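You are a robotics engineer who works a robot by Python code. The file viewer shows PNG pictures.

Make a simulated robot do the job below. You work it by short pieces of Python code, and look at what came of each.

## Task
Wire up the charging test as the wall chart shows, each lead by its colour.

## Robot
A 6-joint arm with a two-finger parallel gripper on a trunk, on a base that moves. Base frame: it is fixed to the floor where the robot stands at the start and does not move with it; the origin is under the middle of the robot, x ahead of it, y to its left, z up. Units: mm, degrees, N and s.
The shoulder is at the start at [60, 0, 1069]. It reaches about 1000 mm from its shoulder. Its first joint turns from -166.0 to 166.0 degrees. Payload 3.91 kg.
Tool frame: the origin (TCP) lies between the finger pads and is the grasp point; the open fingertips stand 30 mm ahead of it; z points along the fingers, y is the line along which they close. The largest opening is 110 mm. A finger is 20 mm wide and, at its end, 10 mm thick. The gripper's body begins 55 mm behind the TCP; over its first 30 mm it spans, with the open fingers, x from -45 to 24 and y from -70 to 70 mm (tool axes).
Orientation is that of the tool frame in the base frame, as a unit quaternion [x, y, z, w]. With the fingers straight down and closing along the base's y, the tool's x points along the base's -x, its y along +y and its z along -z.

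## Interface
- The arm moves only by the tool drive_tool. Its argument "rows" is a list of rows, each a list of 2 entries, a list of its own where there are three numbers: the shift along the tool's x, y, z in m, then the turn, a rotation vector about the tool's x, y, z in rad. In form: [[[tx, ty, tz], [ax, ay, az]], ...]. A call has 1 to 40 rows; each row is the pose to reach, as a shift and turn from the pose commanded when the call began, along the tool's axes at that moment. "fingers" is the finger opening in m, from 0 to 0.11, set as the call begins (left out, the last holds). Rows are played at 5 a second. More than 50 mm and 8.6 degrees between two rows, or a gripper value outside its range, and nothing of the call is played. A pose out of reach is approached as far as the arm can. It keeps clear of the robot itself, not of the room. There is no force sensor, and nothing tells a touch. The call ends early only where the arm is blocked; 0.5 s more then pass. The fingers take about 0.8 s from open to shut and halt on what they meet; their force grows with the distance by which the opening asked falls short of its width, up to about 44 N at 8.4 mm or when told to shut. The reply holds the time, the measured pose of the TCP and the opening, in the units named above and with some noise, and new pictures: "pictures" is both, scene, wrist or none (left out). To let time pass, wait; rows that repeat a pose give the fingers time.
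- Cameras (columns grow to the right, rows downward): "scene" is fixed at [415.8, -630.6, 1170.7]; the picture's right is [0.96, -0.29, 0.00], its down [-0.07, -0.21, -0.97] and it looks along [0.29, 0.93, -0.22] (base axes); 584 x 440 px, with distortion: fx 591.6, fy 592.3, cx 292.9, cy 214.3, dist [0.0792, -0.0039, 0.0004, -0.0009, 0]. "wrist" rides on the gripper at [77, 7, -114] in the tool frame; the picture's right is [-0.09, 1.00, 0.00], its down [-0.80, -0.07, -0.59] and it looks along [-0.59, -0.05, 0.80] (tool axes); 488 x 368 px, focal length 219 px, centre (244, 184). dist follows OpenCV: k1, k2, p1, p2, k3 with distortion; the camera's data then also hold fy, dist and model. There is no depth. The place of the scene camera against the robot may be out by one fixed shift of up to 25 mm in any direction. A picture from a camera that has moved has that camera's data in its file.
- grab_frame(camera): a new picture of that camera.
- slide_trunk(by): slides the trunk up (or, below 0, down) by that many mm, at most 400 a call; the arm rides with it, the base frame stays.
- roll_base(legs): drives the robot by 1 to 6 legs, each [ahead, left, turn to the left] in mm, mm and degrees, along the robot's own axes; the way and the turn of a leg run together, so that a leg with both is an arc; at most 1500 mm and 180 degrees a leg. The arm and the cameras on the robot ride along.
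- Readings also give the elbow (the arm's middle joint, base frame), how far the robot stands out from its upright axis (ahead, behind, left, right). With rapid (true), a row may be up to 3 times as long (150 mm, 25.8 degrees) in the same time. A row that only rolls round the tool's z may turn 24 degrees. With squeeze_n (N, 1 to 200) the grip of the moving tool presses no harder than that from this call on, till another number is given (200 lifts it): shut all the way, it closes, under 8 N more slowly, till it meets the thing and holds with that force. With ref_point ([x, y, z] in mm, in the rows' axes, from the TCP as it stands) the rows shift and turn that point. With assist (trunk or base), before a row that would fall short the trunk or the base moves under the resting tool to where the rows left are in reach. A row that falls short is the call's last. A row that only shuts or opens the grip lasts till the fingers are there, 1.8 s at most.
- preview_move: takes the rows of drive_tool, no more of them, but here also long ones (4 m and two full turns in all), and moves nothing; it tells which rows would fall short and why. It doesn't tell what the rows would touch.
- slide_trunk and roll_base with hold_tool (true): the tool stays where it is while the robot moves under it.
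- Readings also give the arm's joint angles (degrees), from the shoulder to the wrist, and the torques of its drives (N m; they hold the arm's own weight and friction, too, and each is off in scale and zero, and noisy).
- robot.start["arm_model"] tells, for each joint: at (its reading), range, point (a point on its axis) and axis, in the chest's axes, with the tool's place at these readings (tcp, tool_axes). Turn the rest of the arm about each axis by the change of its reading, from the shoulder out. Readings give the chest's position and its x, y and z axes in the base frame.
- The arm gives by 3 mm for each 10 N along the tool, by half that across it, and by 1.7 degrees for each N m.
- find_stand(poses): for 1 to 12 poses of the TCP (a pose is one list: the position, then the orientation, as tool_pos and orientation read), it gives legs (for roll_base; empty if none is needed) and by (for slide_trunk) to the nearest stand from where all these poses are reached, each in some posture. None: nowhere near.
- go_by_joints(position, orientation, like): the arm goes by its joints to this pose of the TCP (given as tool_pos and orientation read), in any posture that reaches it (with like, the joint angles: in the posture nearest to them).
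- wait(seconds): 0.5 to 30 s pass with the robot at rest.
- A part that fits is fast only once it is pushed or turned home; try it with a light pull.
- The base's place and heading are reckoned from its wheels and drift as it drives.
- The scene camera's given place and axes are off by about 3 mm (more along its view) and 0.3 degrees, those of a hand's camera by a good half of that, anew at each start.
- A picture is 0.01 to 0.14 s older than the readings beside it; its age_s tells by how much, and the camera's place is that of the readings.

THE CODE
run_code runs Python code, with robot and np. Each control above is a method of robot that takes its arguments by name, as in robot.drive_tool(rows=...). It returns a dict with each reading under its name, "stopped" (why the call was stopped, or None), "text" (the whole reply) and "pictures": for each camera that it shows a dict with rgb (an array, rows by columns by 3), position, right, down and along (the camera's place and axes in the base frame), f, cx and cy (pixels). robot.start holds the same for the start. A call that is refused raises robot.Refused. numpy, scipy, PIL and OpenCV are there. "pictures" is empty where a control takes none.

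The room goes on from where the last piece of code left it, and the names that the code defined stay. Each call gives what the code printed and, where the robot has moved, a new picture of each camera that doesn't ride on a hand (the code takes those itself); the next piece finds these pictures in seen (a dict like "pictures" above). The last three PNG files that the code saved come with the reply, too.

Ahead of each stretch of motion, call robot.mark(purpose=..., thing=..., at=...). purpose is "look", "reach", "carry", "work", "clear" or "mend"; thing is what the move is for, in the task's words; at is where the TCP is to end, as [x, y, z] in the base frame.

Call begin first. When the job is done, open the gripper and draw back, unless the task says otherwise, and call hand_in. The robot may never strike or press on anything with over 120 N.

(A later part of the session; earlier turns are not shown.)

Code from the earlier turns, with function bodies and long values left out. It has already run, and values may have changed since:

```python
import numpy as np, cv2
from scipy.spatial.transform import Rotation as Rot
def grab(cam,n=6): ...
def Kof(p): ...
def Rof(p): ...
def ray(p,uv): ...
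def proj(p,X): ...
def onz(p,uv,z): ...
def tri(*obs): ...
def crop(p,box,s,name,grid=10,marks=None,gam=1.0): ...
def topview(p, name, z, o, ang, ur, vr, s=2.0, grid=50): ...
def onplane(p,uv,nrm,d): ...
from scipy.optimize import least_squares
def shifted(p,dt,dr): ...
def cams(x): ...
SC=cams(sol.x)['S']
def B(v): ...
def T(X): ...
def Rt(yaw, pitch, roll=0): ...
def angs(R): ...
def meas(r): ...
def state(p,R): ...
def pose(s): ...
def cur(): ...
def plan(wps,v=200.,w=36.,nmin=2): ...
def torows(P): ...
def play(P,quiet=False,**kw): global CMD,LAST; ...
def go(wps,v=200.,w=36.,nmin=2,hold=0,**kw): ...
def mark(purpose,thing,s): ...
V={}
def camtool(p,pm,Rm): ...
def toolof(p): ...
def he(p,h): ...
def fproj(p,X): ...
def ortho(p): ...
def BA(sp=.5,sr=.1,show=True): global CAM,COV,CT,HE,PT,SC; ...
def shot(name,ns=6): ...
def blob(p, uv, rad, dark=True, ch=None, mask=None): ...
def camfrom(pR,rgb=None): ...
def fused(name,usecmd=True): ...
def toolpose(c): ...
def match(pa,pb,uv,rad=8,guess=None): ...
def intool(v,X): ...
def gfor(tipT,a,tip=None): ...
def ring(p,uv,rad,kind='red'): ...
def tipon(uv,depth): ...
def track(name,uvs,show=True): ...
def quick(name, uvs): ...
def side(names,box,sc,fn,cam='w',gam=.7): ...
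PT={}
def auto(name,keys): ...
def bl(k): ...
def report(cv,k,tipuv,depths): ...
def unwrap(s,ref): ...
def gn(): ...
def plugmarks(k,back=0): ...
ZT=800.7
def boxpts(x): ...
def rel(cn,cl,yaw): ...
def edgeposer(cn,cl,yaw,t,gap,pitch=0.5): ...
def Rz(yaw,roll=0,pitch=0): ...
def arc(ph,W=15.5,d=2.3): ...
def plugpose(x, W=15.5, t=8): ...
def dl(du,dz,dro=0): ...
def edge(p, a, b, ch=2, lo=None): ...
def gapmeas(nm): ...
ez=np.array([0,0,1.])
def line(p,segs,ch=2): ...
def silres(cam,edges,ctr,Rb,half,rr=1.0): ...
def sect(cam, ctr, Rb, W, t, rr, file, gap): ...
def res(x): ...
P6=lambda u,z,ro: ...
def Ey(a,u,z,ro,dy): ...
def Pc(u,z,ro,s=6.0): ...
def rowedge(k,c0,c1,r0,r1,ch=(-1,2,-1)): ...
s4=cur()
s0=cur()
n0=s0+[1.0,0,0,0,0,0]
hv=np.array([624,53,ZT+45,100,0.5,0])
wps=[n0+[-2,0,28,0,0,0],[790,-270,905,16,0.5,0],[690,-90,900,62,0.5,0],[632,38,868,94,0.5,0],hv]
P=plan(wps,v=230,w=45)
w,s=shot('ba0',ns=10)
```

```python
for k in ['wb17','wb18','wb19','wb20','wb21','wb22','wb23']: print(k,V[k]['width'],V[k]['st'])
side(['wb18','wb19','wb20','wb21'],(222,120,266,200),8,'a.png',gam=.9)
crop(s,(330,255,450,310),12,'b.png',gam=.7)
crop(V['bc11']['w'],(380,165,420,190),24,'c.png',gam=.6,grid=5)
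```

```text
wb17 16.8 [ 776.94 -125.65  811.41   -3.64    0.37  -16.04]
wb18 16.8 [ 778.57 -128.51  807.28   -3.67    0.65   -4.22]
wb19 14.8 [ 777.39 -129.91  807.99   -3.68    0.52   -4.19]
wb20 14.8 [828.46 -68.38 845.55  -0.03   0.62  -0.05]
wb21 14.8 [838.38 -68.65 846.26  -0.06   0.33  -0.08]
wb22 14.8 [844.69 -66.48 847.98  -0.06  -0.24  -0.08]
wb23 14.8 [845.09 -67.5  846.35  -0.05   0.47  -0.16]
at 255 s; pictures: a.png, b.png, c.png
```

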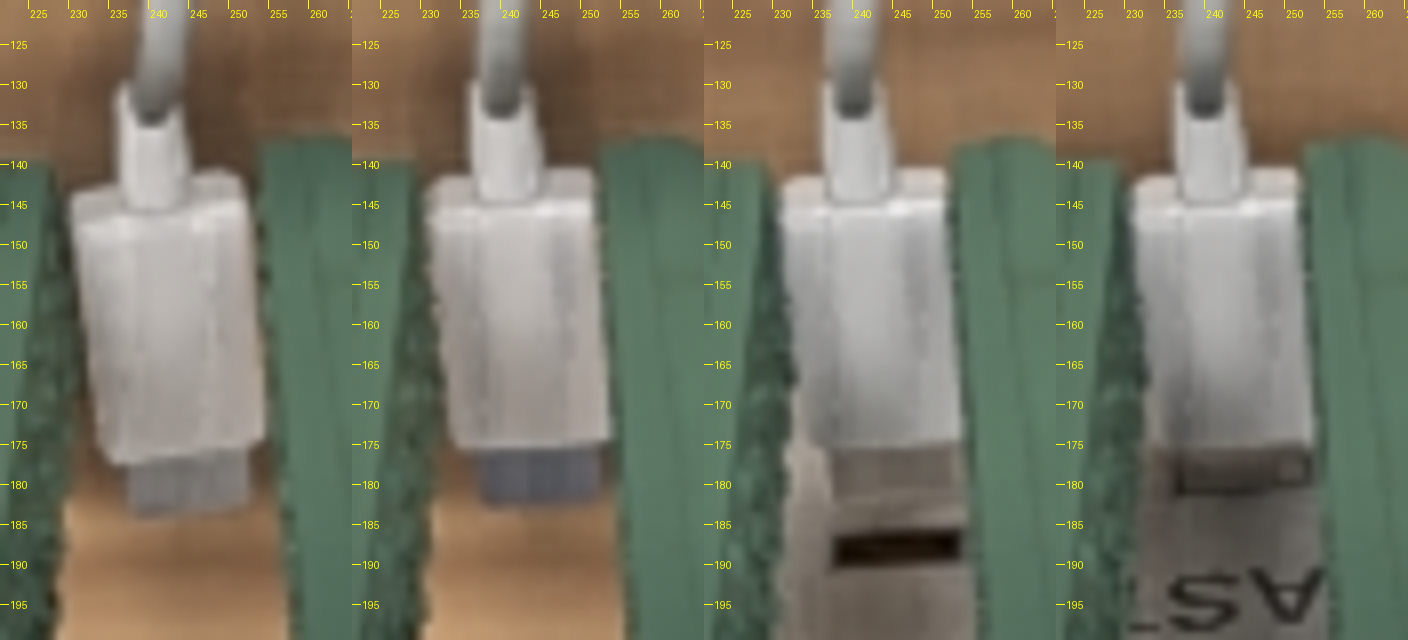

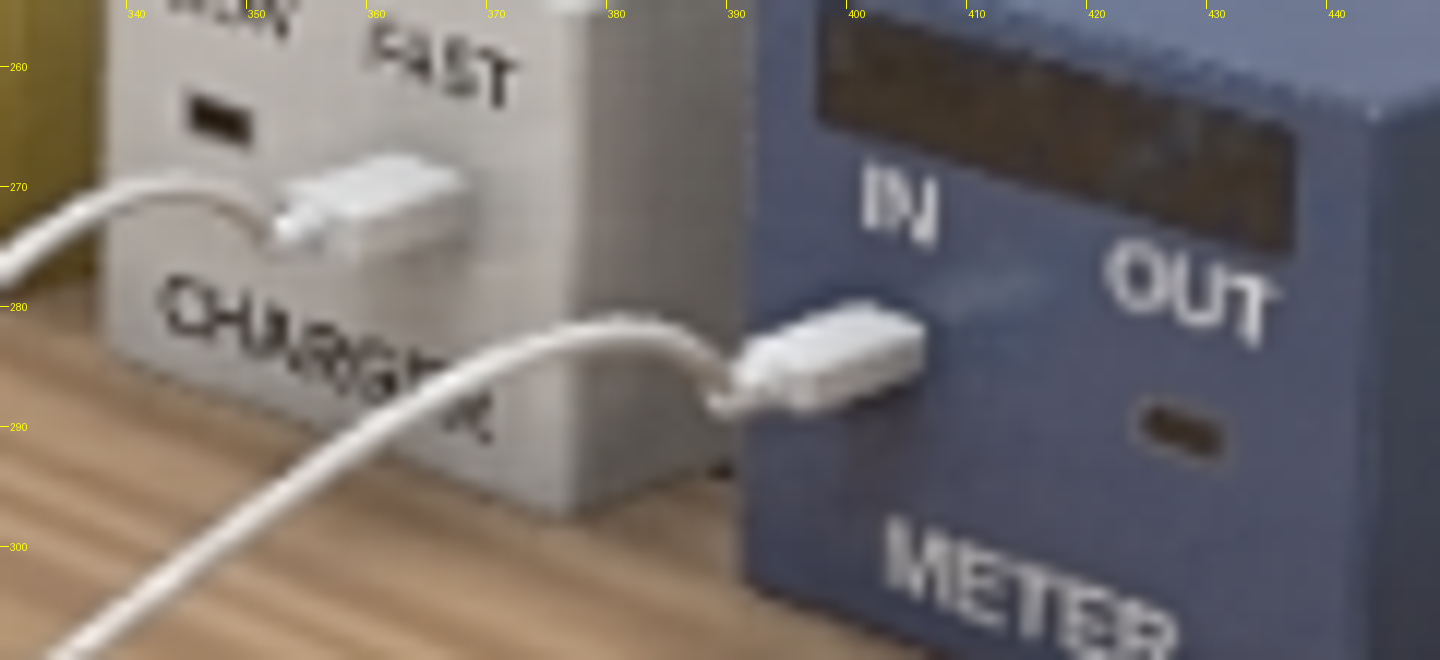

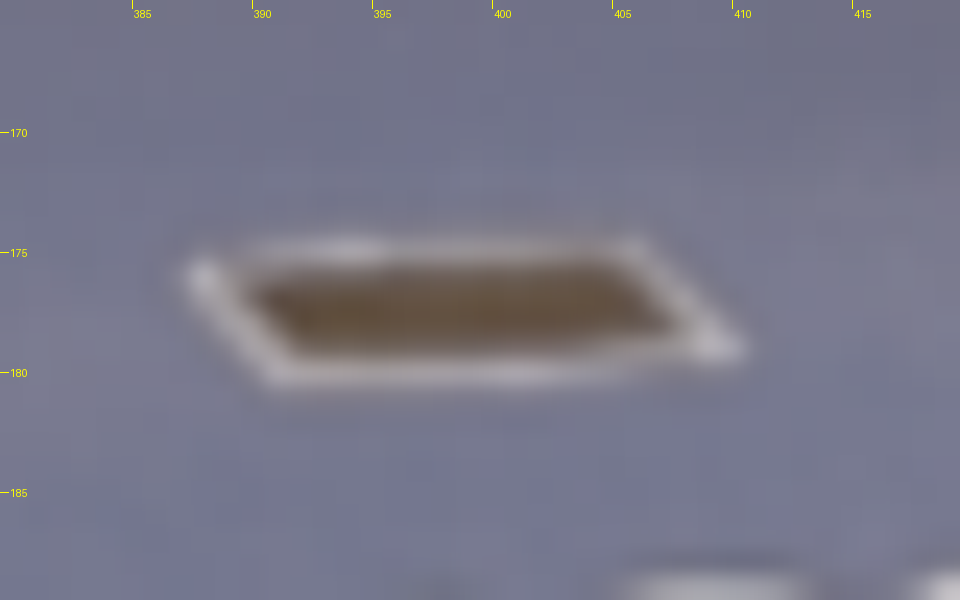

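```python
CAM['ba0']=he(fused('ba0',False),HE); cw=CAM['ba0']
def plugR(y,p,r):  # columns: forward, left, up ; p>0 nose down
    return Rot.from_euler('ZYX',[y,p,r],degrees=True).as_matrix()
def PP(x,loc): return np.array([B(x[:3]+plugR(*x[3:6])@np.array(q,float)) for q in loc])
def blueness(rgb):
    a=rgb.astype(float); return (a[...,2]-a[...,0])/(a.sum(-1)+30)
def rend(cam,x,box,ss=6,sig=.7,rl=9.5):
    x0,y0,x1,y1=box; m=np.zeros(((y1-y0)*ss,(x1-x0)*ss),np.uint8)
    L,W,H=25,15.5,8.3; c=.7
    body=[(a*(L/2-c*i),b*(W/2-c*j),d*(H/2-c*k)) for a in(1,-1) for b in(1,-1) for d in(1,-1) for i,j,k in[(0,1,1),(1,0,1),(1,1,0)]]
    th=np.linspace(0,6.283,16)
    rel=[(-L/2,3.2*np.cos(t),3.2*np.sin(t)) for t in th]+[(-L/2-rl,2.4*np.cos(t),2.4*np.sin(t)) for t in th]
    for pts in(body,rel):
        uv=(proj(cam,PP(x,pts))-[x0-.5,y0-.5])*ss-.5
        h=cv2.convexHull((uv*16).astype(np.int32)); cv2.fillConvexPoly(m,h,255,cv2.LINE_AA,4)
    f=cv2.GaussianBlur(m.astype(np.float32)/255,(0,0),sig*ss)
    return cv2.resize(f,(x1-x0,y1-y0),interpolation=cv2.INTER_AREA)
top=[(-12.5,-7.75,4.15),(-12.5,7.75,4.15),(12.5,-7.75,4.15),(12.5,7.75,4.15),(-12.5,-7.75,-4.15),(-12.5,7.75,-4.15),(22.1,-6,2.25),(22.1,6,2.25)]
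U=np.array([(232.6,122.6),(252,121),(235.3,145.2),(252.9,144.2),(232.8,116.4),(251.2,115.2),(237.2,150.2),(250.8,149.6)])
spts=[(12.5,7.75,-4.15),(-12.5,7.75,-4.15),(-12.5,-7.75,4.15),(12.5,7.75,4.15)]
US=np.array([(205.3,309.3),(215.6,309.3),(220.5,301.6),(204.2,304.8)])
def res(x):
    low=min(T(q)[2] for q in PP(x,[(22.1,-6,-2.25),(22.1,6,-2.25),(12.5,7,-4.15),(12.5,-7,-4.15)]))
    return np.r_[((proj(cw,PP(x,top))-U)/.4).ravel(),((proj(SC,PP(x,spts))-US)/.7).ravel(),(low-ZT)/.3]
o=least_squares(res,[622,53,809,100,15,0]); print(o.x,np.round(o.fun,1)); xa=o.x
print(np.sqrt(np.diag(np.linalg.inv(o.jac.T@o.jac))))
allp=[(a*12.5,b*7.75,c*4.15) for a in(1,-1) for b in(1,-1) for c in(1,-1)]+[(22.1,b*6,c*2.25) for b in(1,-1) for c in(1,-1)]+[(-22,0,0)]
crop(V['ba0']['s'],(195,292,240,322),24,'b.png',grid=5,gam=.8,marks=proj(SC,PP(xa,allp)))
crop(V['ba0']['w'],(220,98,266,158),16,'a.png',grid=5,gam=.8,marks=proj(cw,PP(xa,allp)))
```

```text
[622.78  50.07 809.28  97.93  18.04  -0.95] [ 0.1 -0.3  0.1  0.8 -0.2 -0.3 -0.8 -0.3 -0.4 -1.3  0.8 -1.2  1.8  1.9
 -0.1  1.5  1.1 -0.5 -0.1 -1.8  1.2 -1.9  0.9 -1.  -1.7]
[0.12 0.21 0.38 0.52 0.71 1.34]
at 255 s; pictures: b.png, a.png
```

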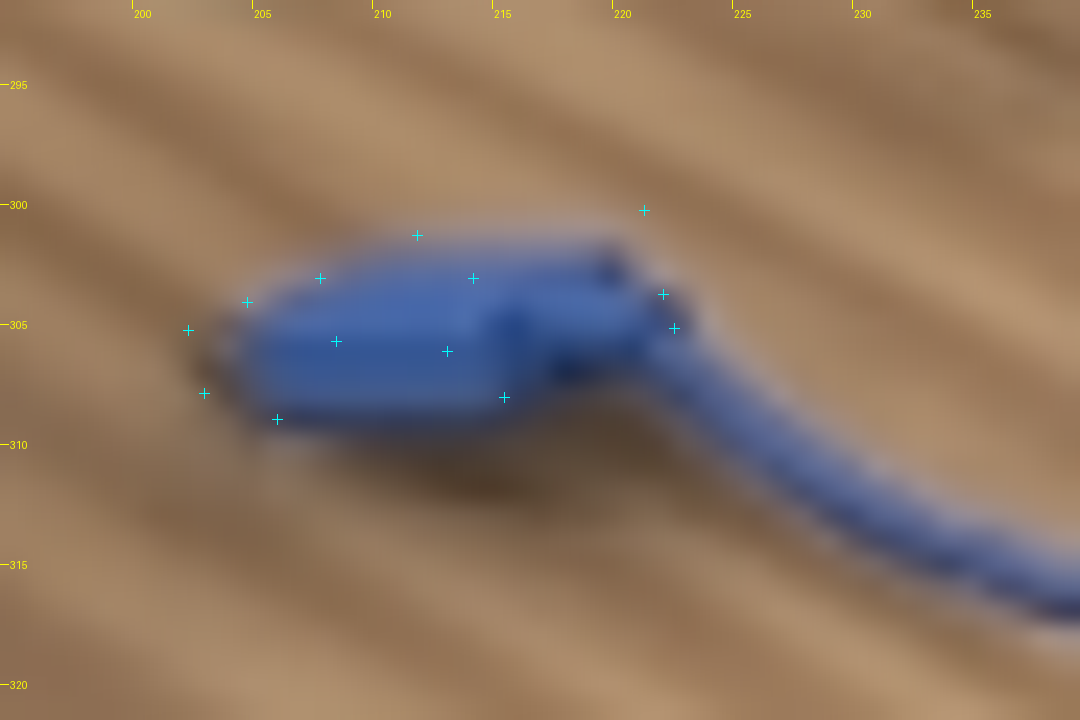

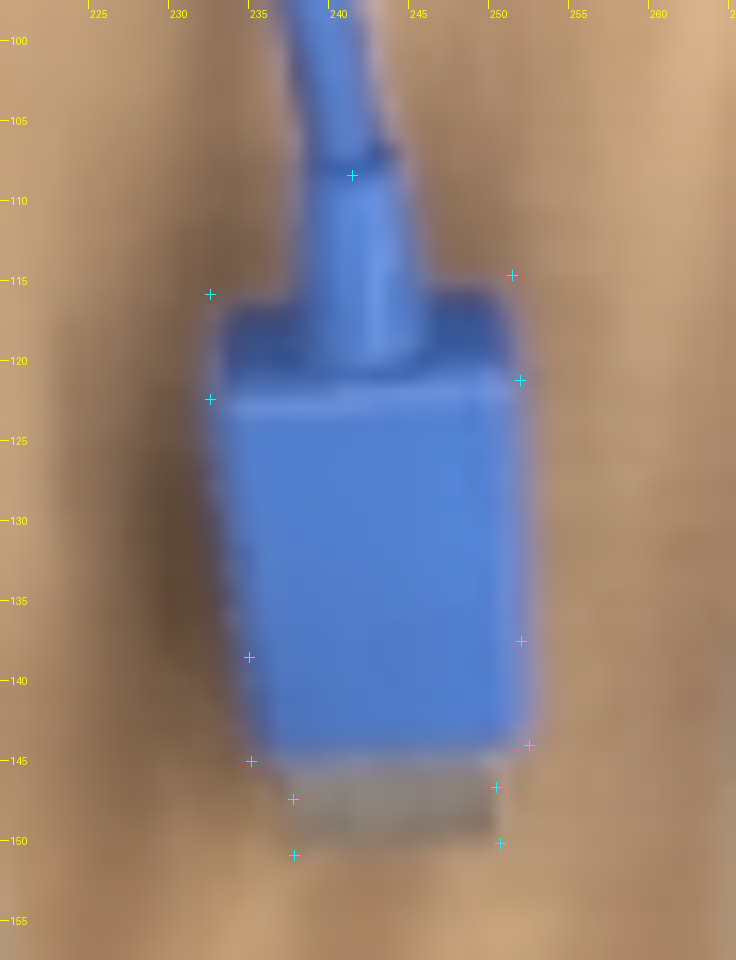

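```python
def res2(y): return res(np.r_[y[0],y[1],808.8,y[2],15.5,y[3]])[:16]
o=least_squares(res2,[622,50,98,0]); print(o.x,np.round(o.fun,1))
xa=np.r_[o.x[0],o.x[1],808.8,o.x[2],15.5,0]
off=np.array([-1.1,-1.8,-0.3,0,-0.3,-0.15])
a=[xa[3],-15.5,0]
print('tool x in bench',T(Rt(*a)@np.array([-1,0,0])), plugR(*xa[3:])[:,0])
sg=gfor(xa[:3],a,tip=np.array([-5,0,26.5]))-off
p,R=pose(sg+off); print(sg,[round(T(p+R@np.array([x,y,30]))[2]-ZT,1) for x in(-10,10) for y in(-17,17)])
s1=sg+[0,0,14,0,3,0]
mark('reach','blue lead, USB-A plug',sg)
go([s1,sg],v=45,w=22,fingers=28)
w,s=shot('ba1')
side(['wb20','ba1'],(210,120,275,195),10,'a.png',gam=.9)
crop(s,(180,270,250,325),14,'b.png',grid=5)
```

```text
[622.83  50.29  97.8   -1.8 ] [ 0.2 -1.6  0.  -0.9 -0.3  0.5 -0.9  0.1 -0.6 -1.6  0.3 -1.7  1.6  3.6
 -0.3  3. ]
tool x in bench [-0.13  0.95 -0.27] [-0.13  0.95 -0.27]
[624.6   47.19 809.95  97.8  -15.2    0.15] [np.float64(3.4), np.float64(3.4), np.float64(8.7), np.float64(8.7)]
t 256.4 cmd [624.6   47.19 809.95  97.8  -15.2    0.15] meas-cmd [-0.31 -1.81 -1.09  0.12 -0.14 -0.03] w 28.2 stop None
camera says [625.63  44.76 809.51  97.83 -15.36   0.26] minus cmd [ 1.03 -2.43 -0.44  0.02 -0.16  0.11]
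at 256 s; pictures: scene, a.png, b.png
```

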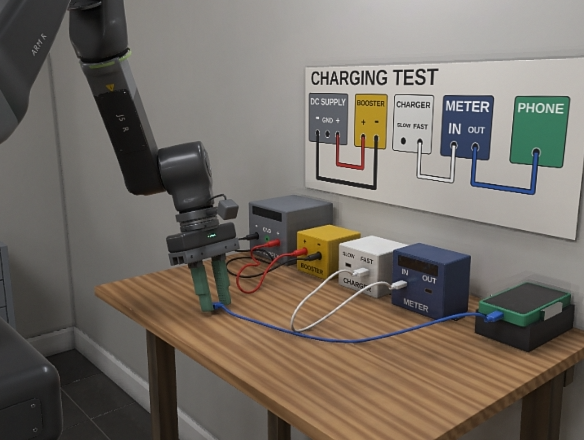

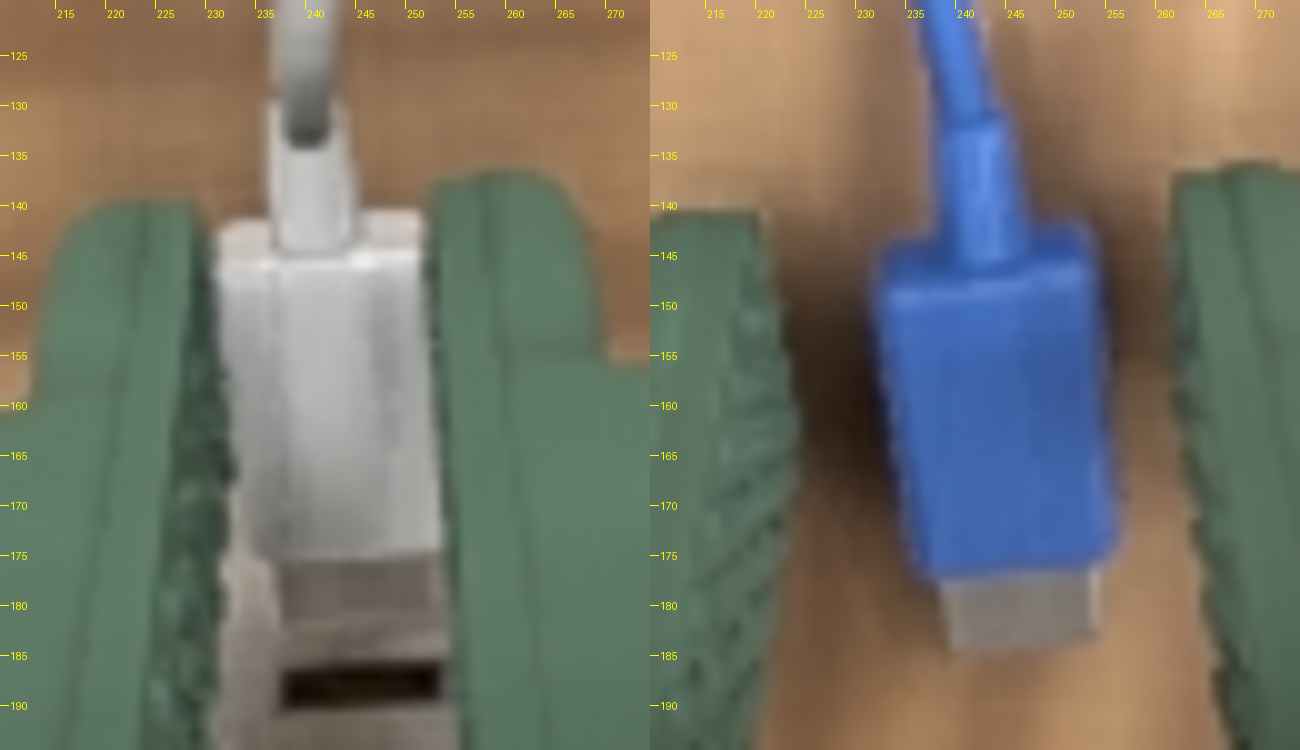

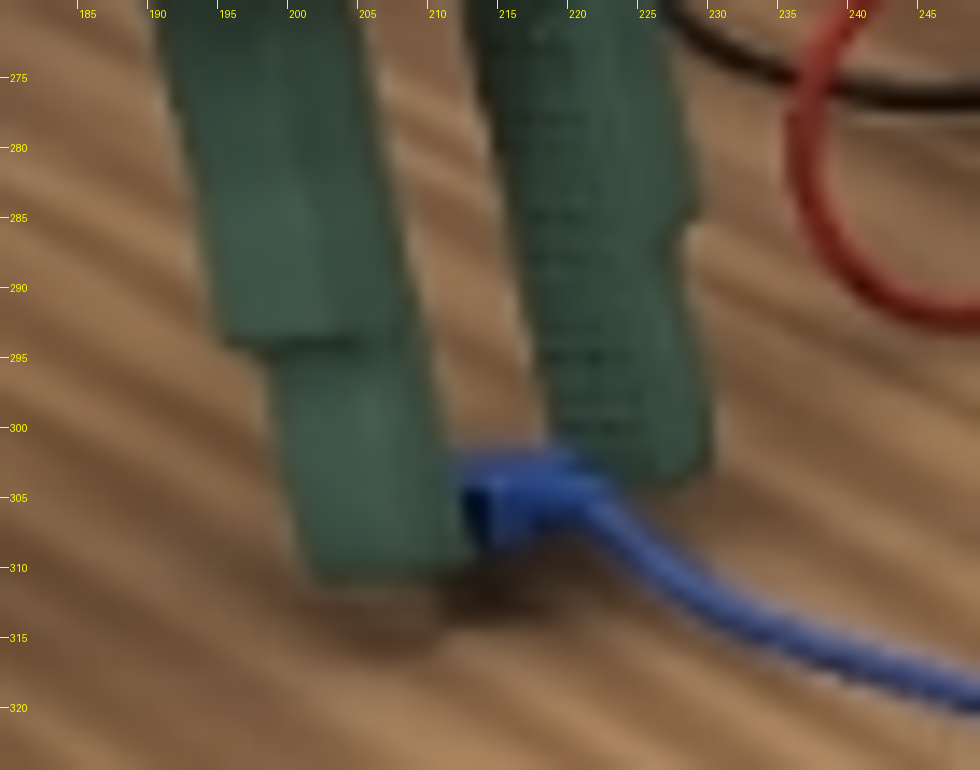

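```python
play([pose(cur()+[-0.8,0,0,0,0,0])]*2,fingers=0)
w,s=shot('ba2')
side(['wb19','wb20','ba2'],(222,122,266,192),11,'a.png',gam=.9)
```

```text
t 257.3 cmd [623.8   47.19 809.95  97.8  -15.2    0.15] meas-cmd [-0.97 -2.06 -1.18 -0.02 -0.2   0.31] w 14.6 stop None
camera says [624.04  44.09 810.07  97.83 -15.39   0.44] minus cmd [ 0.23 -3.1   0.11  0.03 -0.19  0.29]
at 257 s; pictures: scene, a.png
```

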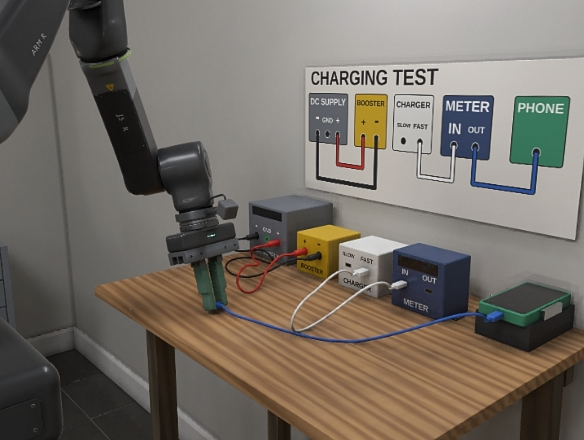

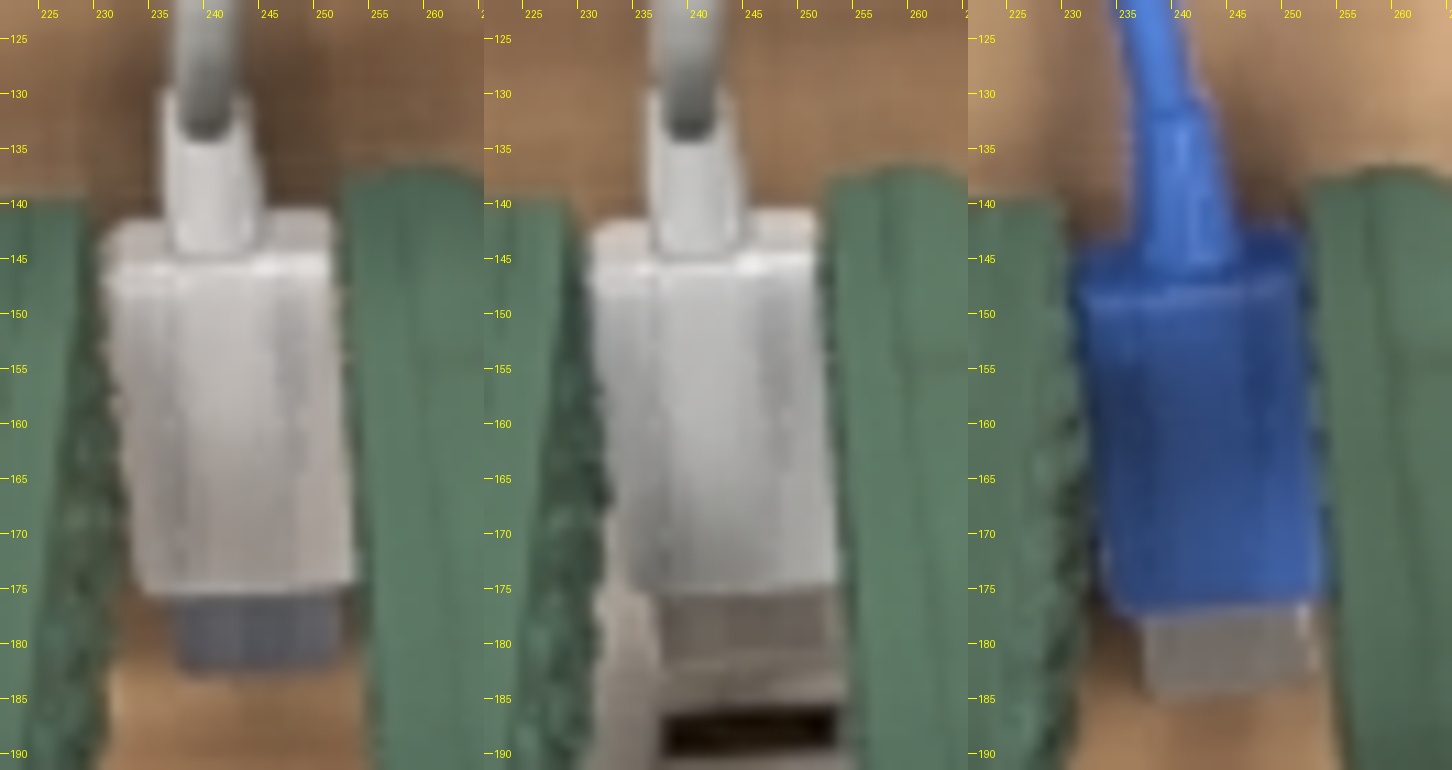

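```python
for k,uv,uf in [('ba1',(246.7,184.2),(246,176.7)),('ba2',(245.0,184.3),(243.7,176.8))]:
    CAM[k]=he(fused(k,False),HE)
    X=onz(CAM[k],uv,ZT+4.34); q=intool(k,X); print(k,T(X),q, onplane(CT,uf,ez,q[2]-1.9))
print(T(onz(CAM['ba0'],(244,149.9),ZT+4.34)))
print(onplane(CT,(244.5,182.7),ez,28.6-2.25),onplane(CT,(243.5,175),ez,28.6-4.15))
for k in ['wb20','wb21','wb22','wb23']:
    print(k,state(*V[k]['cmd']),V[k]['st'],state(*V[k]['meas']), intool(k,PT['fast']) if k in CAM else None)
```

```text
ba1 [620.07  70.94 805.04] [-26.46   1.29  24.04] [-17.95   1.41  22.14]
ba2 [619.89  70.73 805.04] [-26.58  -0.07  24.22] [-18.02  -0.35  22.32]
[620.14  70.65 805.04]
[-26.53  -0.45  26.35] [-17.79  -0.48  24.45]
wb20 [829.97 -65.1  845.5    0.05   0.6    0.2 ] [828.46 -68.38 845.55  -0.03   0.62  -0.05] [828.44 -68.13 846.4   -0.05   0.58  -0.01] [-33.72  -0.09  28.75]
wb21 [840.69 -65.09 845.41   0.05   0.6    0.2 ] [838.38 -68.65 846.26  -0.06   0.33  -0.08] [838.18 -68.61 844.9   -0.05   0.31  -0.18] [-24.19   0.66  27.93]
wb22 [850.69 -65.09 845.41   0.05   0.6    0.2 ] [844.69 -66.48 847.98  -0.06  -0.24  -0.08] [843.58 -68.37 845.5   -0.16  -0.27  -0.18] [-18.36  -0.53  28.88]
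wb23 [844.79 -65.09 845.41   0.05   0.6    0.2 ] [845.09 -67.5  846.35  -0.05   0.47  -0.16] [843.52 -68.42 845.2   -0.05   0.54  -0.23] [-18.17  -0.02  28.15]
at 257 s; pictures: none, as the robot has not moved
```

```python
TIP=np.array([-27.2,-0.1,26.4]); off=np.array([-1.3,-2.6,0.6,-.05,0,-.2])
sp=gfor(T(PT['out'])+[-7,0,0],[0,0.5,0])-off
wps=[[626,40,830,96,-12,0],[660,-65,895,66,-3,0],[725,-182,885,22,0.5,0],[795,-196.5,849,2,0.5,0.2],sp]
P=plan(wps,v=150,w=38); print(len(P),sp)
r=robot.preview_move(rows=torows(P)); print(r['text'])
assert 'every row' in r['text']
mark('carry','blue lead, USB-A plug to METER OUT',sp)
play(P)
w,s=shot('ba3')
print(proj(w,PT['out']))
side(['ba2','ba3'],(222,122,266,202),12,'a.png',gam=.7)
crop(s,(380,250,480,340),9,'b.png')
```

```text
19 [ 829.35 -197.02  843.11    0.05    0.5     0.2 ]
every row is in reach
t 262.0 cmd [ 829.35 -197.02  843.11    0.05    0.5     0.2 ] meas-cmd [-2.81 -1.91  2.49  0.15  0.22 -0.12] w 14.6 stop None
camera says [ 828.5  -199.88  845.57    0.21    0.72    0.07] minus cmd [-0.86 -2.87  2.46  0.16  0.22 -0.13]
[245.83 188.19]
at 262 s; pictures: scene, a.png, b.png
```

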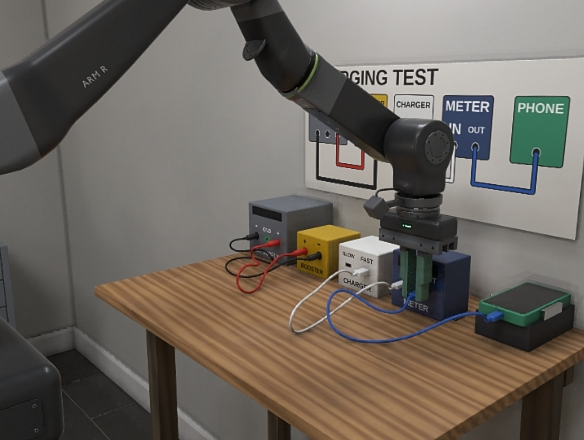

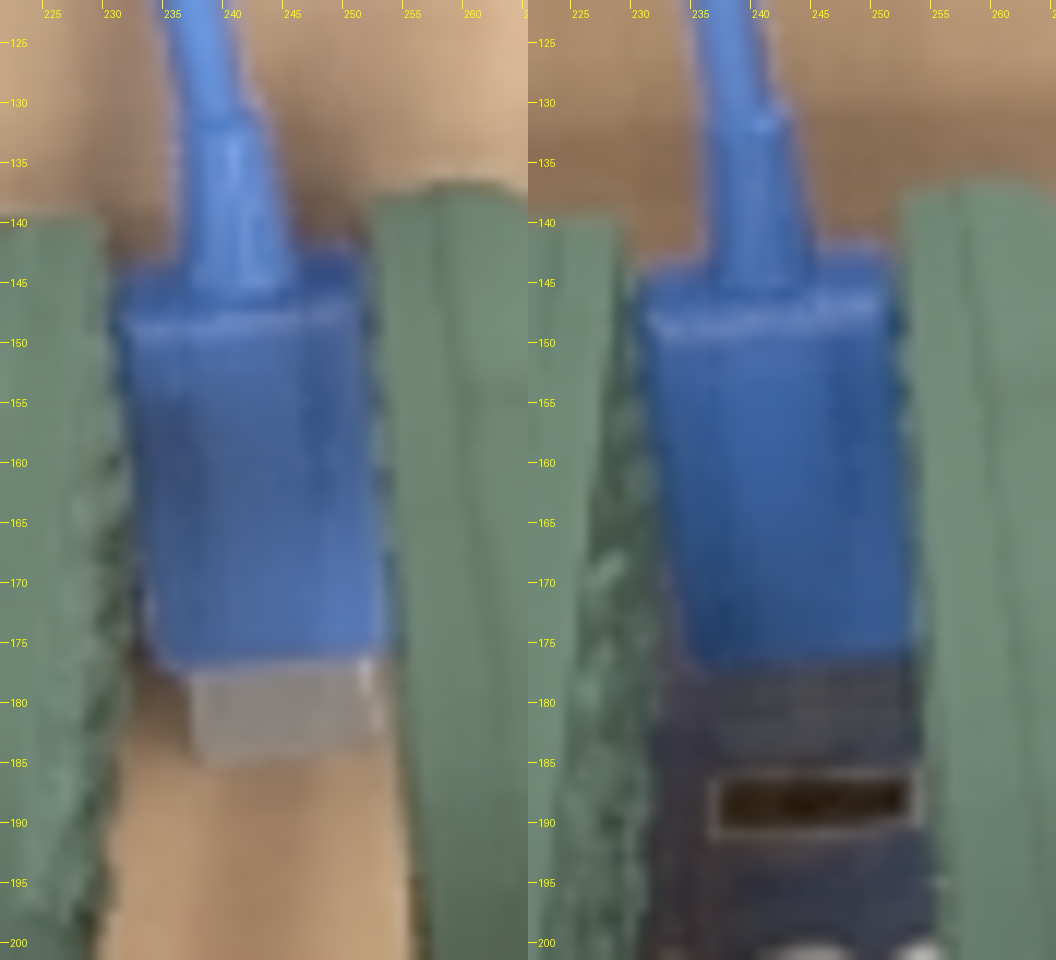

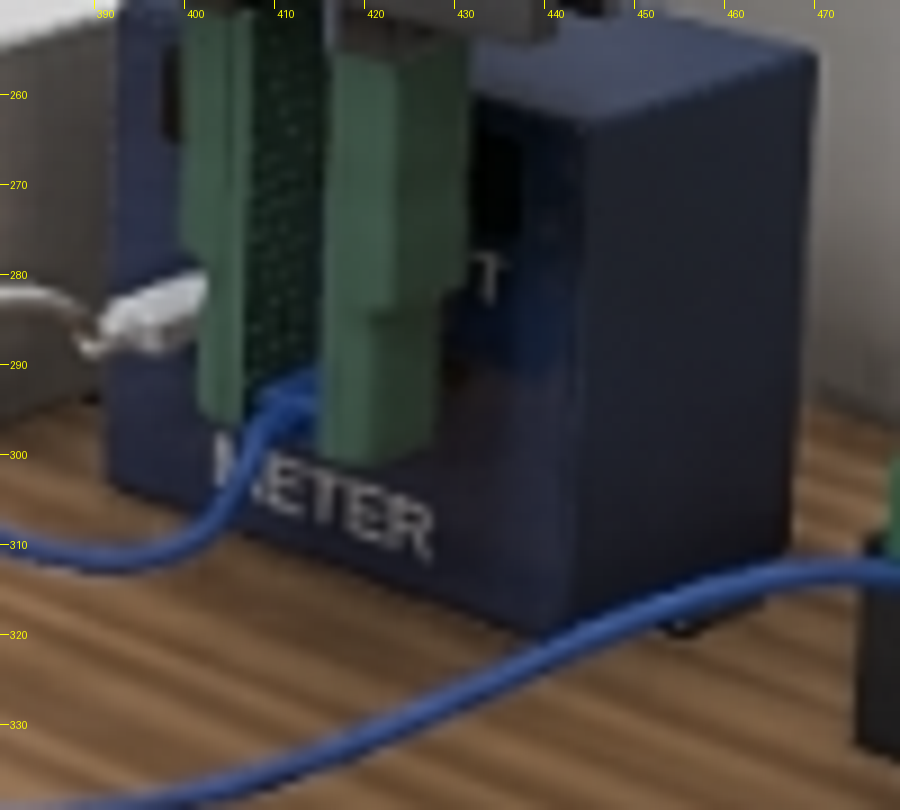

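```python
quick('ba3',{'out':(245.3,188.3)})
p,R=toolpose(CAM['ba3'])
print(intool('ba3',PT['out']), T(PT['out'])-T(p+R@TIP))
w={**CAM['ba3'],'rgb':V['ba3']['w']['rgb']}
ks=['ph','phBL','phBR','meBR','meBL','out','in','fast','slow','chBR']
crop(w,(80,130,460,215),4,'a.png',marks=[proj(w,PT[k]) for k in ks],gam=.6)
crop(w,(0,0,488,230),3,'b.png',grid=20)
```

```text
ba3 [ 828.   -199.41  845.94    0.21    0.76    0.08] minus cmd [-1.35 -2.39  2.83  0.16  0.26 -0.12]
[-34.23  -0.43  28.85] [ 7.06 -0.3  -2.35]
at 262 s; pictures: a.png, b.png
```

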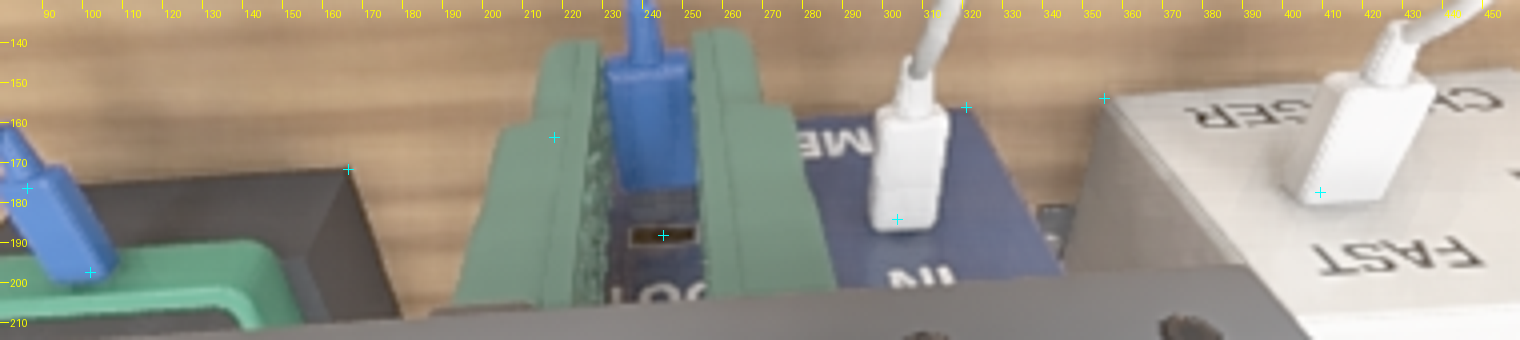

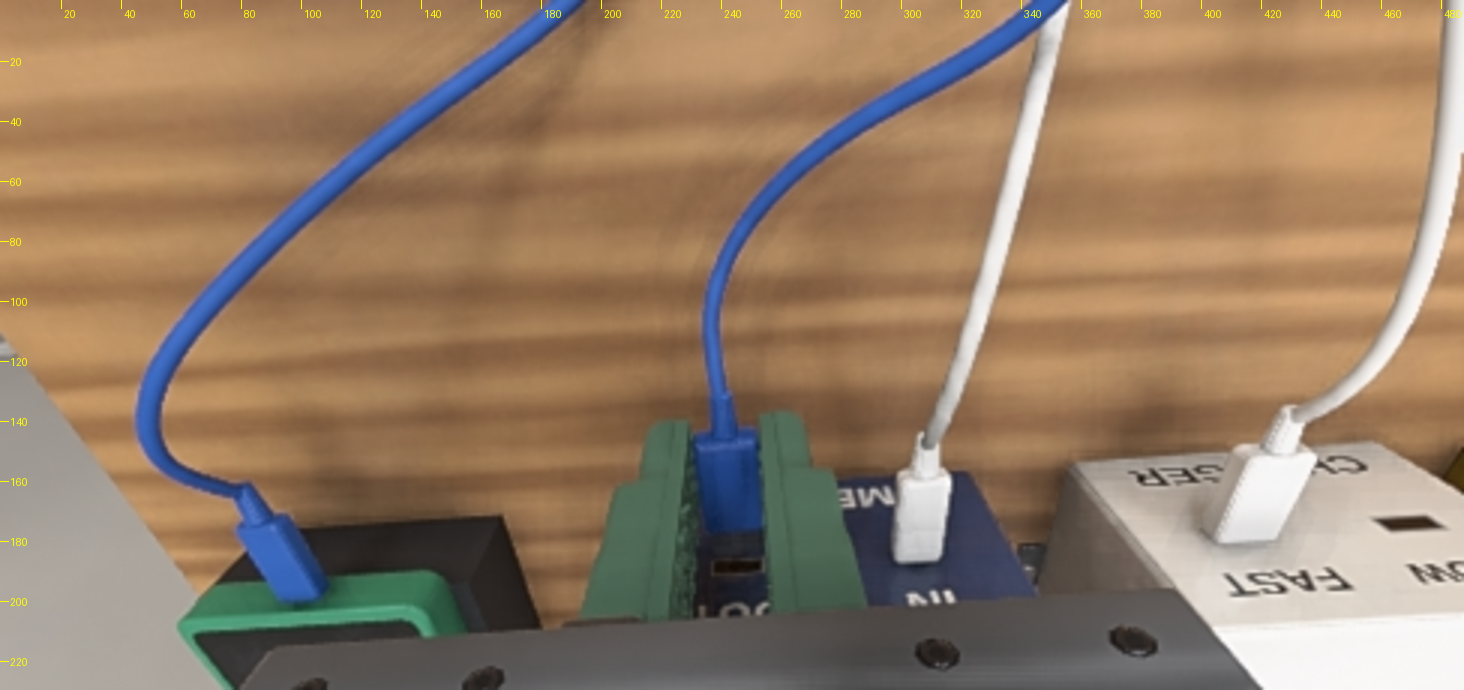

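```python
s0=cur()
s1=s0+[5.0,-0.3,-1.9,0,0,0]
mark('work','blue lead, USB-A plug into METER OUT',s1+[14,0,0,0,0,0])
go([s1],v=12)
w,s=shot('ba4')
side(['ba3','ba4'],(226,160,264,200),18,'a.png',gam=.55)
print(proj(w,PT['out']))
```

```text
t 262.9 cmd [ 834.35 -197.32  841.21    0.05    0.5     0.2 ] meas-cmd [-2.1  -2.05  0.09  0.15  0.22 -0.12] w 14.6 stop None
camera says [ 835.06 -200.43  843.02    0.19    0.68    0.08] minus cmd [ 0.71 -3.11  1.81  0.14  0.18 -0.12]
[245.92 183.69]
at 263 s; pictures: scene, a.png
```

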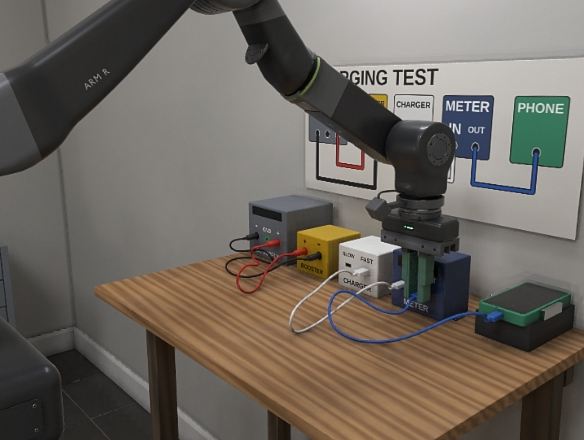

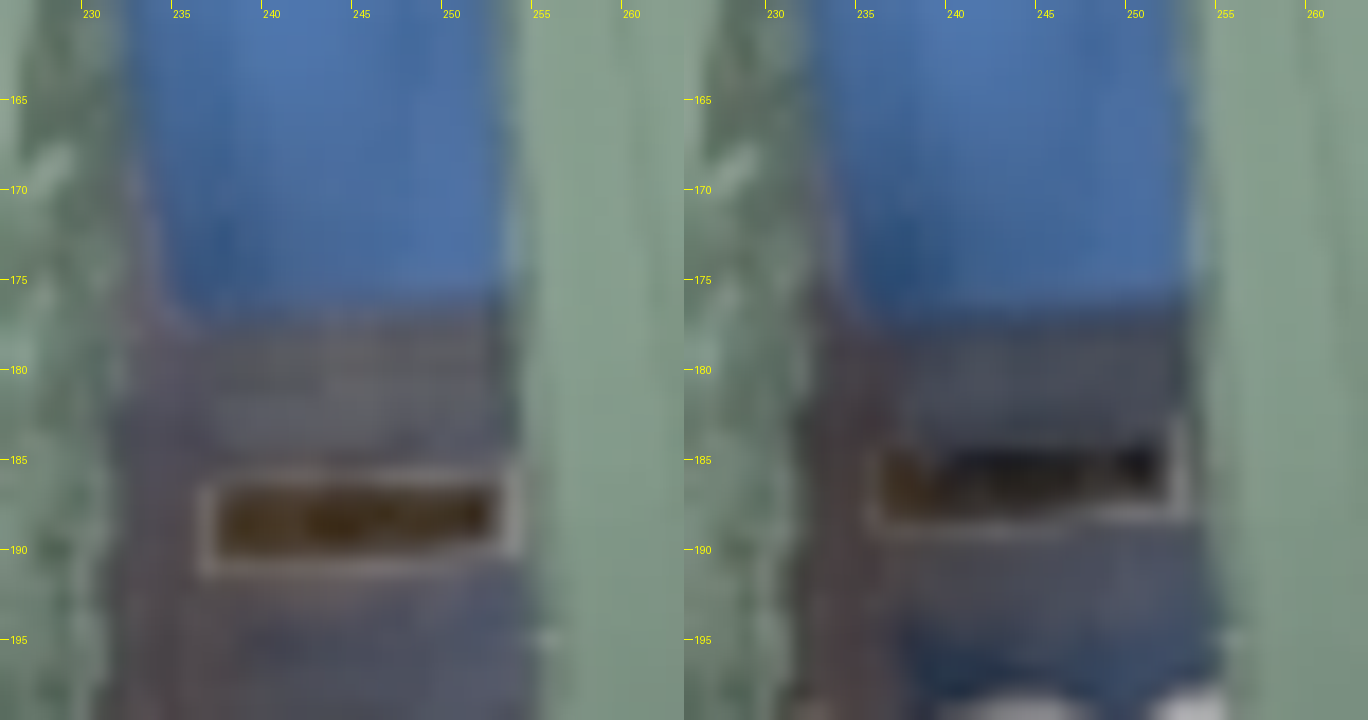

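```python
from scipy.ndimage import map_coordinates, gaussian_filter
nv=B([1,0,0])-B([0,0,0])
def hp(k):
    g=V[k]['w']['rgb'].astype(float).mean(-1); g=np.log(g+10); return gaussian_filter(g,.7)-gaussian_filter(g,5)
def relpose(k0,k1,regs,x0=None):
    c0=CAM[k0]; A=hp(k0); Bm=hp(k1); X=[];I=[]
    for (x0_,y0,x1,y1),kind,d in regs:
        for v in range(y0,y1):
            for u in range(x0_,x1,2):
                X.append(onz(c0,(u,v),d) if kind=='z' else onplane(c0,(u,v),nv,d+B([0,0,0])@nv)); I.append(A[v,u])
    X=np.array(X); I=np.array(I)
    c1=he(fused(k1,False),HE)
    def f(x):
        uv=proj(shifted(c1,x[:3],np.radians(x[3:])),X); return np.r_[(map_coordinates(Bm,[uv[:,1],uv[:,0]],order=1,mode='nearest')-I)/.02,x[3:]/.03]
    o=least_squares(f,np.zeros(6),loss='soft_l1',diff_step=None,x_scale=[1,1,1,.2,.2,.2]); c=shifted(c1,o.x[:3],np.radians(o.x[3:]))
    print(k1,state(*toolpose(c)),'rms',np.sqrt((o.fun**2).mean())); return c
regs=[((5,5,90,50),'z',ZT),((200,5,260,30),'z',ZT),((110,100,200,160),'z',ZT),((370,10,460,120),'z',ZT),((370,154,400,166),'n',862.4),((400,184,480,200),'n',862.4),((450,168,486,180),'n',862.4),((120,186,150,208),'z',851)]
CAM['ba4']=relpose('ba3','ba4',regs)
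p,R=toolpose(CAM['ba4']); print(proj(CAM['ba4'],PT['out']), intool('ba4',PT['out']), T(PT['out'])-T(p+R@TIP))
```

```text
ba4 [ 832.64 -199.19  842.86    0.19    0.84    0.09] rms 0.8165079441666384
[244.62 186.25] [-29.63  -0.62  25.75] [ 2.42 -0.52  0.68]
at 263 s; pictures: none, as the robot has not moved
```

```python
s0=cur()
s1=s0+[1.8,-0.45,0.5,0,0,0]; s2=s0+[7.5,-0.45,0.5,0,0,0]
go([s1,s2],v=11)
w,s=shot('ba5')
side(['ba4','ba5'],(226,160,264,200),18,'a.png',gam=.55)
CAM['ba5']=relpose('ba3','ba5',regs); print(intool('ba5',PT['out']))
```

```text
t 264.2 cmd [ 841.85 -197.77  841.71    0.05    0.5     0.2 ] meas-cmd [-4.32 -2.09  1.99  0.15 -0.59 -0.06] w 14.6 stop None
camera says [ 839.41 -200.13  843.64    0.2    -0.04    0.08] minus cmd [-2.44 -2.36  1.93  0.15 -0.54 -0.12]
ba5 [ 838.19 -200.08  844.73    0.2     0.05    0.28] rms 1.4102141053433925
[-24.06   0.28  27.21]
at 264 s; pictures: scene, a.png
```

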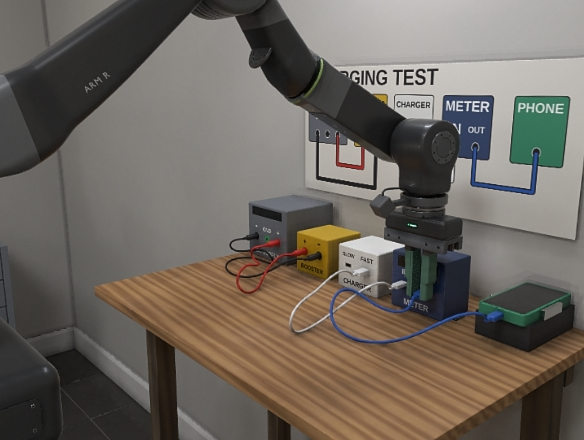

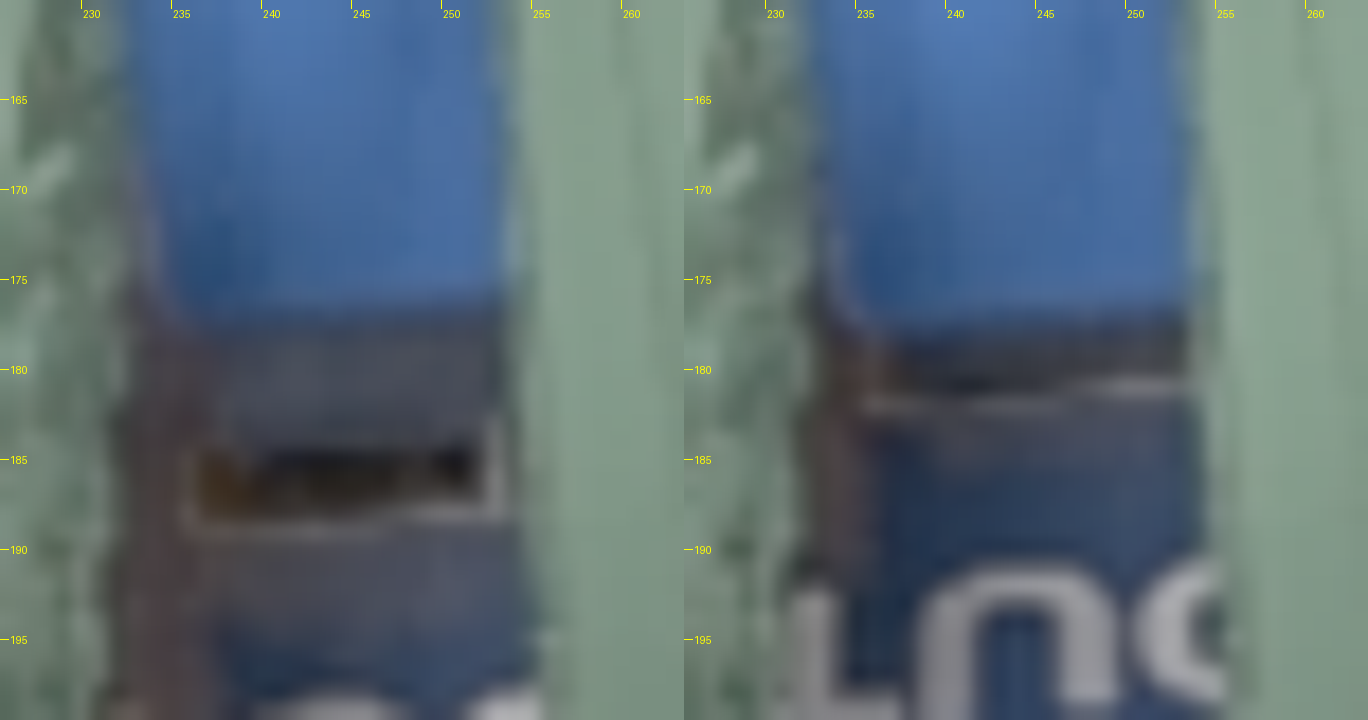

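```python
s3=cur(); s3[0]=850.8; s3[2]+=0.4
go([s3],v=12,hold=1)
w,s=shot('ba6')
side(['ba5','ba6'],(226,160,264,200),18,'a.png',gam=.55)
CAM['ba6']=relpose('ba3','ba6',regs); print(intool('ba6',PT['out']))
```

```text
t 265.5 cmd [ 850.8  -197.77  842.11    0.05    0.5     0.2 ] meas-cmd [-8.02 -2.62  1.89  0.02 -1.31 -0.15] w 14.6 stop None
camera says [ 842.03 -200.7   844.88    0.03   -0.9     0.18] minus cmd [-8.77 -2.93  2.77 -0.02 -1.4  -0.02]
ba6 [ 842.41 -199.87  845.19    0.     -0.68    0.33] rms 2.02412829976764
[-19.85   0.14  27.41]
at 266 s; pictures: scene, a.png
```

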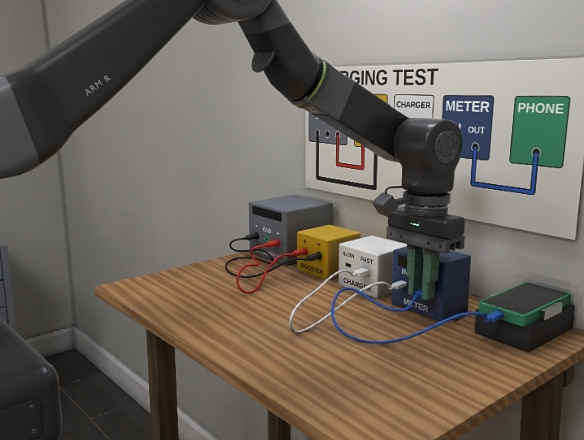

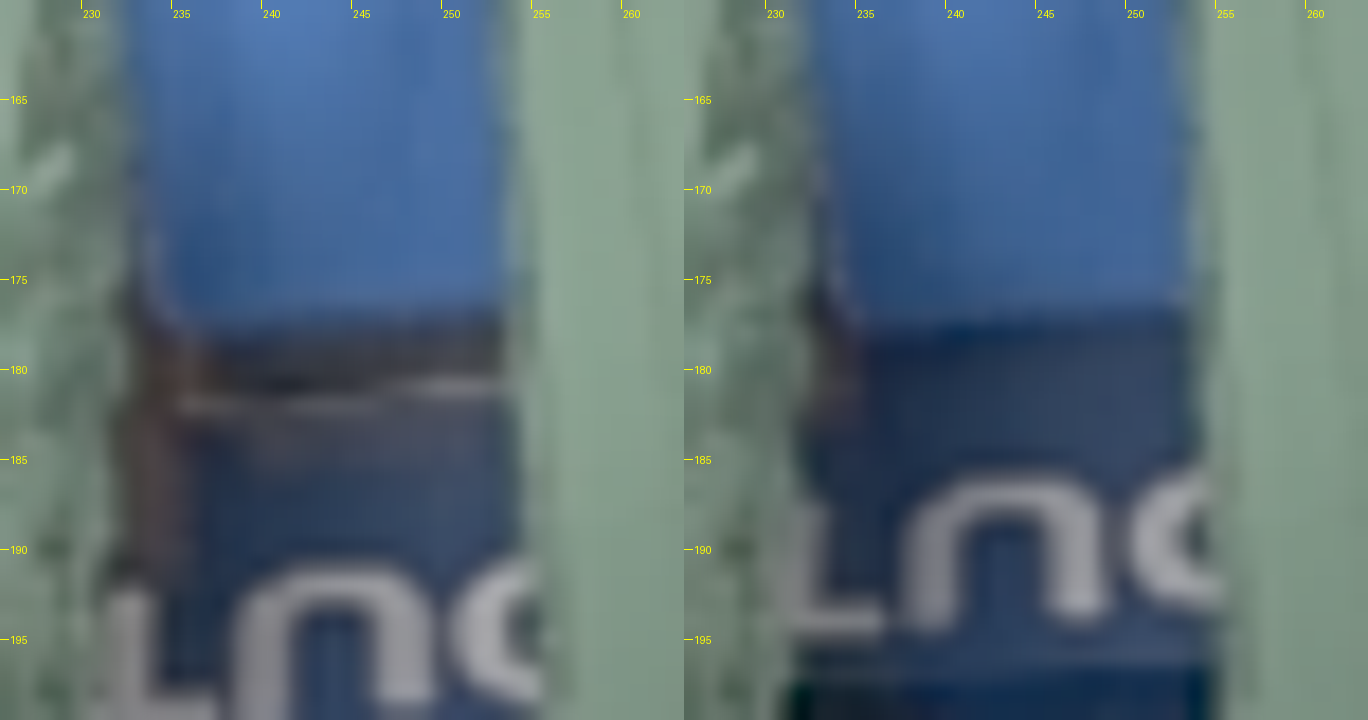

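```python
am=robot.start['arm_model']; print(am)
for k in ['wb20','wb21','wb22','wb23','bc11','bc12','bc13','bc14','bc15','bc16','ba3','ba4','ba5','ba6']:
    r=V[k]['r']; print(k,r['joint angles'] if 'joint angles' in r else None,r['joint torques'] if 'joint torques' in r else list(r.keys()))
```

```text
{'at': [17.29, 20.75, 0.0, 83.07, 0.0, 76.18, -17.29], 'range': [[-164.0, 164.0], [-84.0, 118.0], [0.0, 0.0], [2.0, 152.0], [-164.0, 164.0], [-115.0, 115.0], [-172.0, 172.0]], 'point': [[59.4, 0.4, -179.8], [59.2, 0.5, 0.2], [102.8, -13.0, 120.8], [159.7, -30.7, 420.1], [255.2, -60.4, 344.1], [462.9, -193.2, 285.8], [462.9, -193.3, 215.8]], 'axis': [[0.0007, -0.0005, -1.0], [0.2972, 0.9548, -0.0002], [0.0, 0.0, 0.0], [0.2972, 0.9548, -0.0002], [0.9274, -0.2887, -0.2381], [0.2972, 0.9548, -0.0003], [0.0007, -0.0005, -1.0]], 'slides': [False, False, False, False, False, False, False], 'tcp': [463.0, -193.3, 80.8], 'tool_axes': [[-1.0, 0.0, -0.0007], [0.0, 1.0, -0.0005], [0.0007, -0.0005, -1.0]]}
wb20 [-1.8, 61.1, 0.0, 62.8, -0.1, 55.4, 2.5] [1.1, -23.7, 0.95, -8.81, -0.92, 0.08, 0.03]
wb21 [-1.8, 62.2, 0.0, 60.3, -0.1, 57.1, 2.5] [0.84, -23.6, 0.99, -11.23, -0.95, -1.03, 0.0]
wb22 [-1.8, 63.2, 0.0, 58.0, -0.1, 59.0, 2.5] [0.15, -24.76, 1.07, -15.65, -1.27, -2.8, 0.02]
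wb23 [-1.8, 62.7, 0.0, 59.2, -0.2, 57.5, 2.6] [-0.3, -23.79, 1.0, -9.18, -0.69, -0.51, 0.02]
bc11 [20.1, 68.3, 0.0, 46.6, 0.0, 64.4, -19.7] [0.71, -26.64, 0.95, -9.5, -1.11, -0.06, 0.05]
bc12 [19.8, 70.3, 0.0, 42.1, -0.1, 67.5, -19.4] [-1.23, -27.92, 0.93, -14.92, -0.96, -1.73, 0.09]
bc13 [19.6, 71.1, 0.0, 40.4, -0.1, 68.9, -19.0] [-3.97, -28.14, 0.93, -17.32, -0.32, -2.9, 0.03]
bc14 [19.6, 71.3, 0.0, 40.0, -0.2, 69.4, -19.0] [-5.57, -30.14, 0.91, -19.82, -0.14, -3.59, 0.01]
bc15 [19.7, 70.5, 0.0, 41.7, 0.0, 67.5, -19.3] [0.71, -27.78, 0.99, -11.52, -0.94, -0.25, -0.02]
bc16 [19.8, 70.2, 0.0, 42.1, 0.3, 67.2, -19.5] [3.04, -29.79, 0.99, -11.13, -1.65, 0.01, -0.01]
ba3 [10.1, 63.3, 0.0, 57.9, 0.1, 58.0, -9.8] [0.33, -24.27, 0.95, -9.39, -0.98, 0.07, 0.06]
ba4 [10.0, 64.0, 0.0, 56.8, 0.1, 58.4, -9.7] [0.93, -25.13, 0.97, -8.8, -0.98, -0.09, 0.03]
ba5 [9.9, 65.1, 0.0, 54.2, 0.1, 60.8, -9.6] [-0.41, -24.42, 0.95, -13.91, -0.93, -1.94, 0.05]
ba6 [9.8, 66.1, 0.0, 52.0, 0.0, 62.8, -9.3] [-2.26, -26.06, 0.99, -19.1, -0.94, -3.93, 0.02]
at 266 s; pictures: none, as the robot has not moved
```

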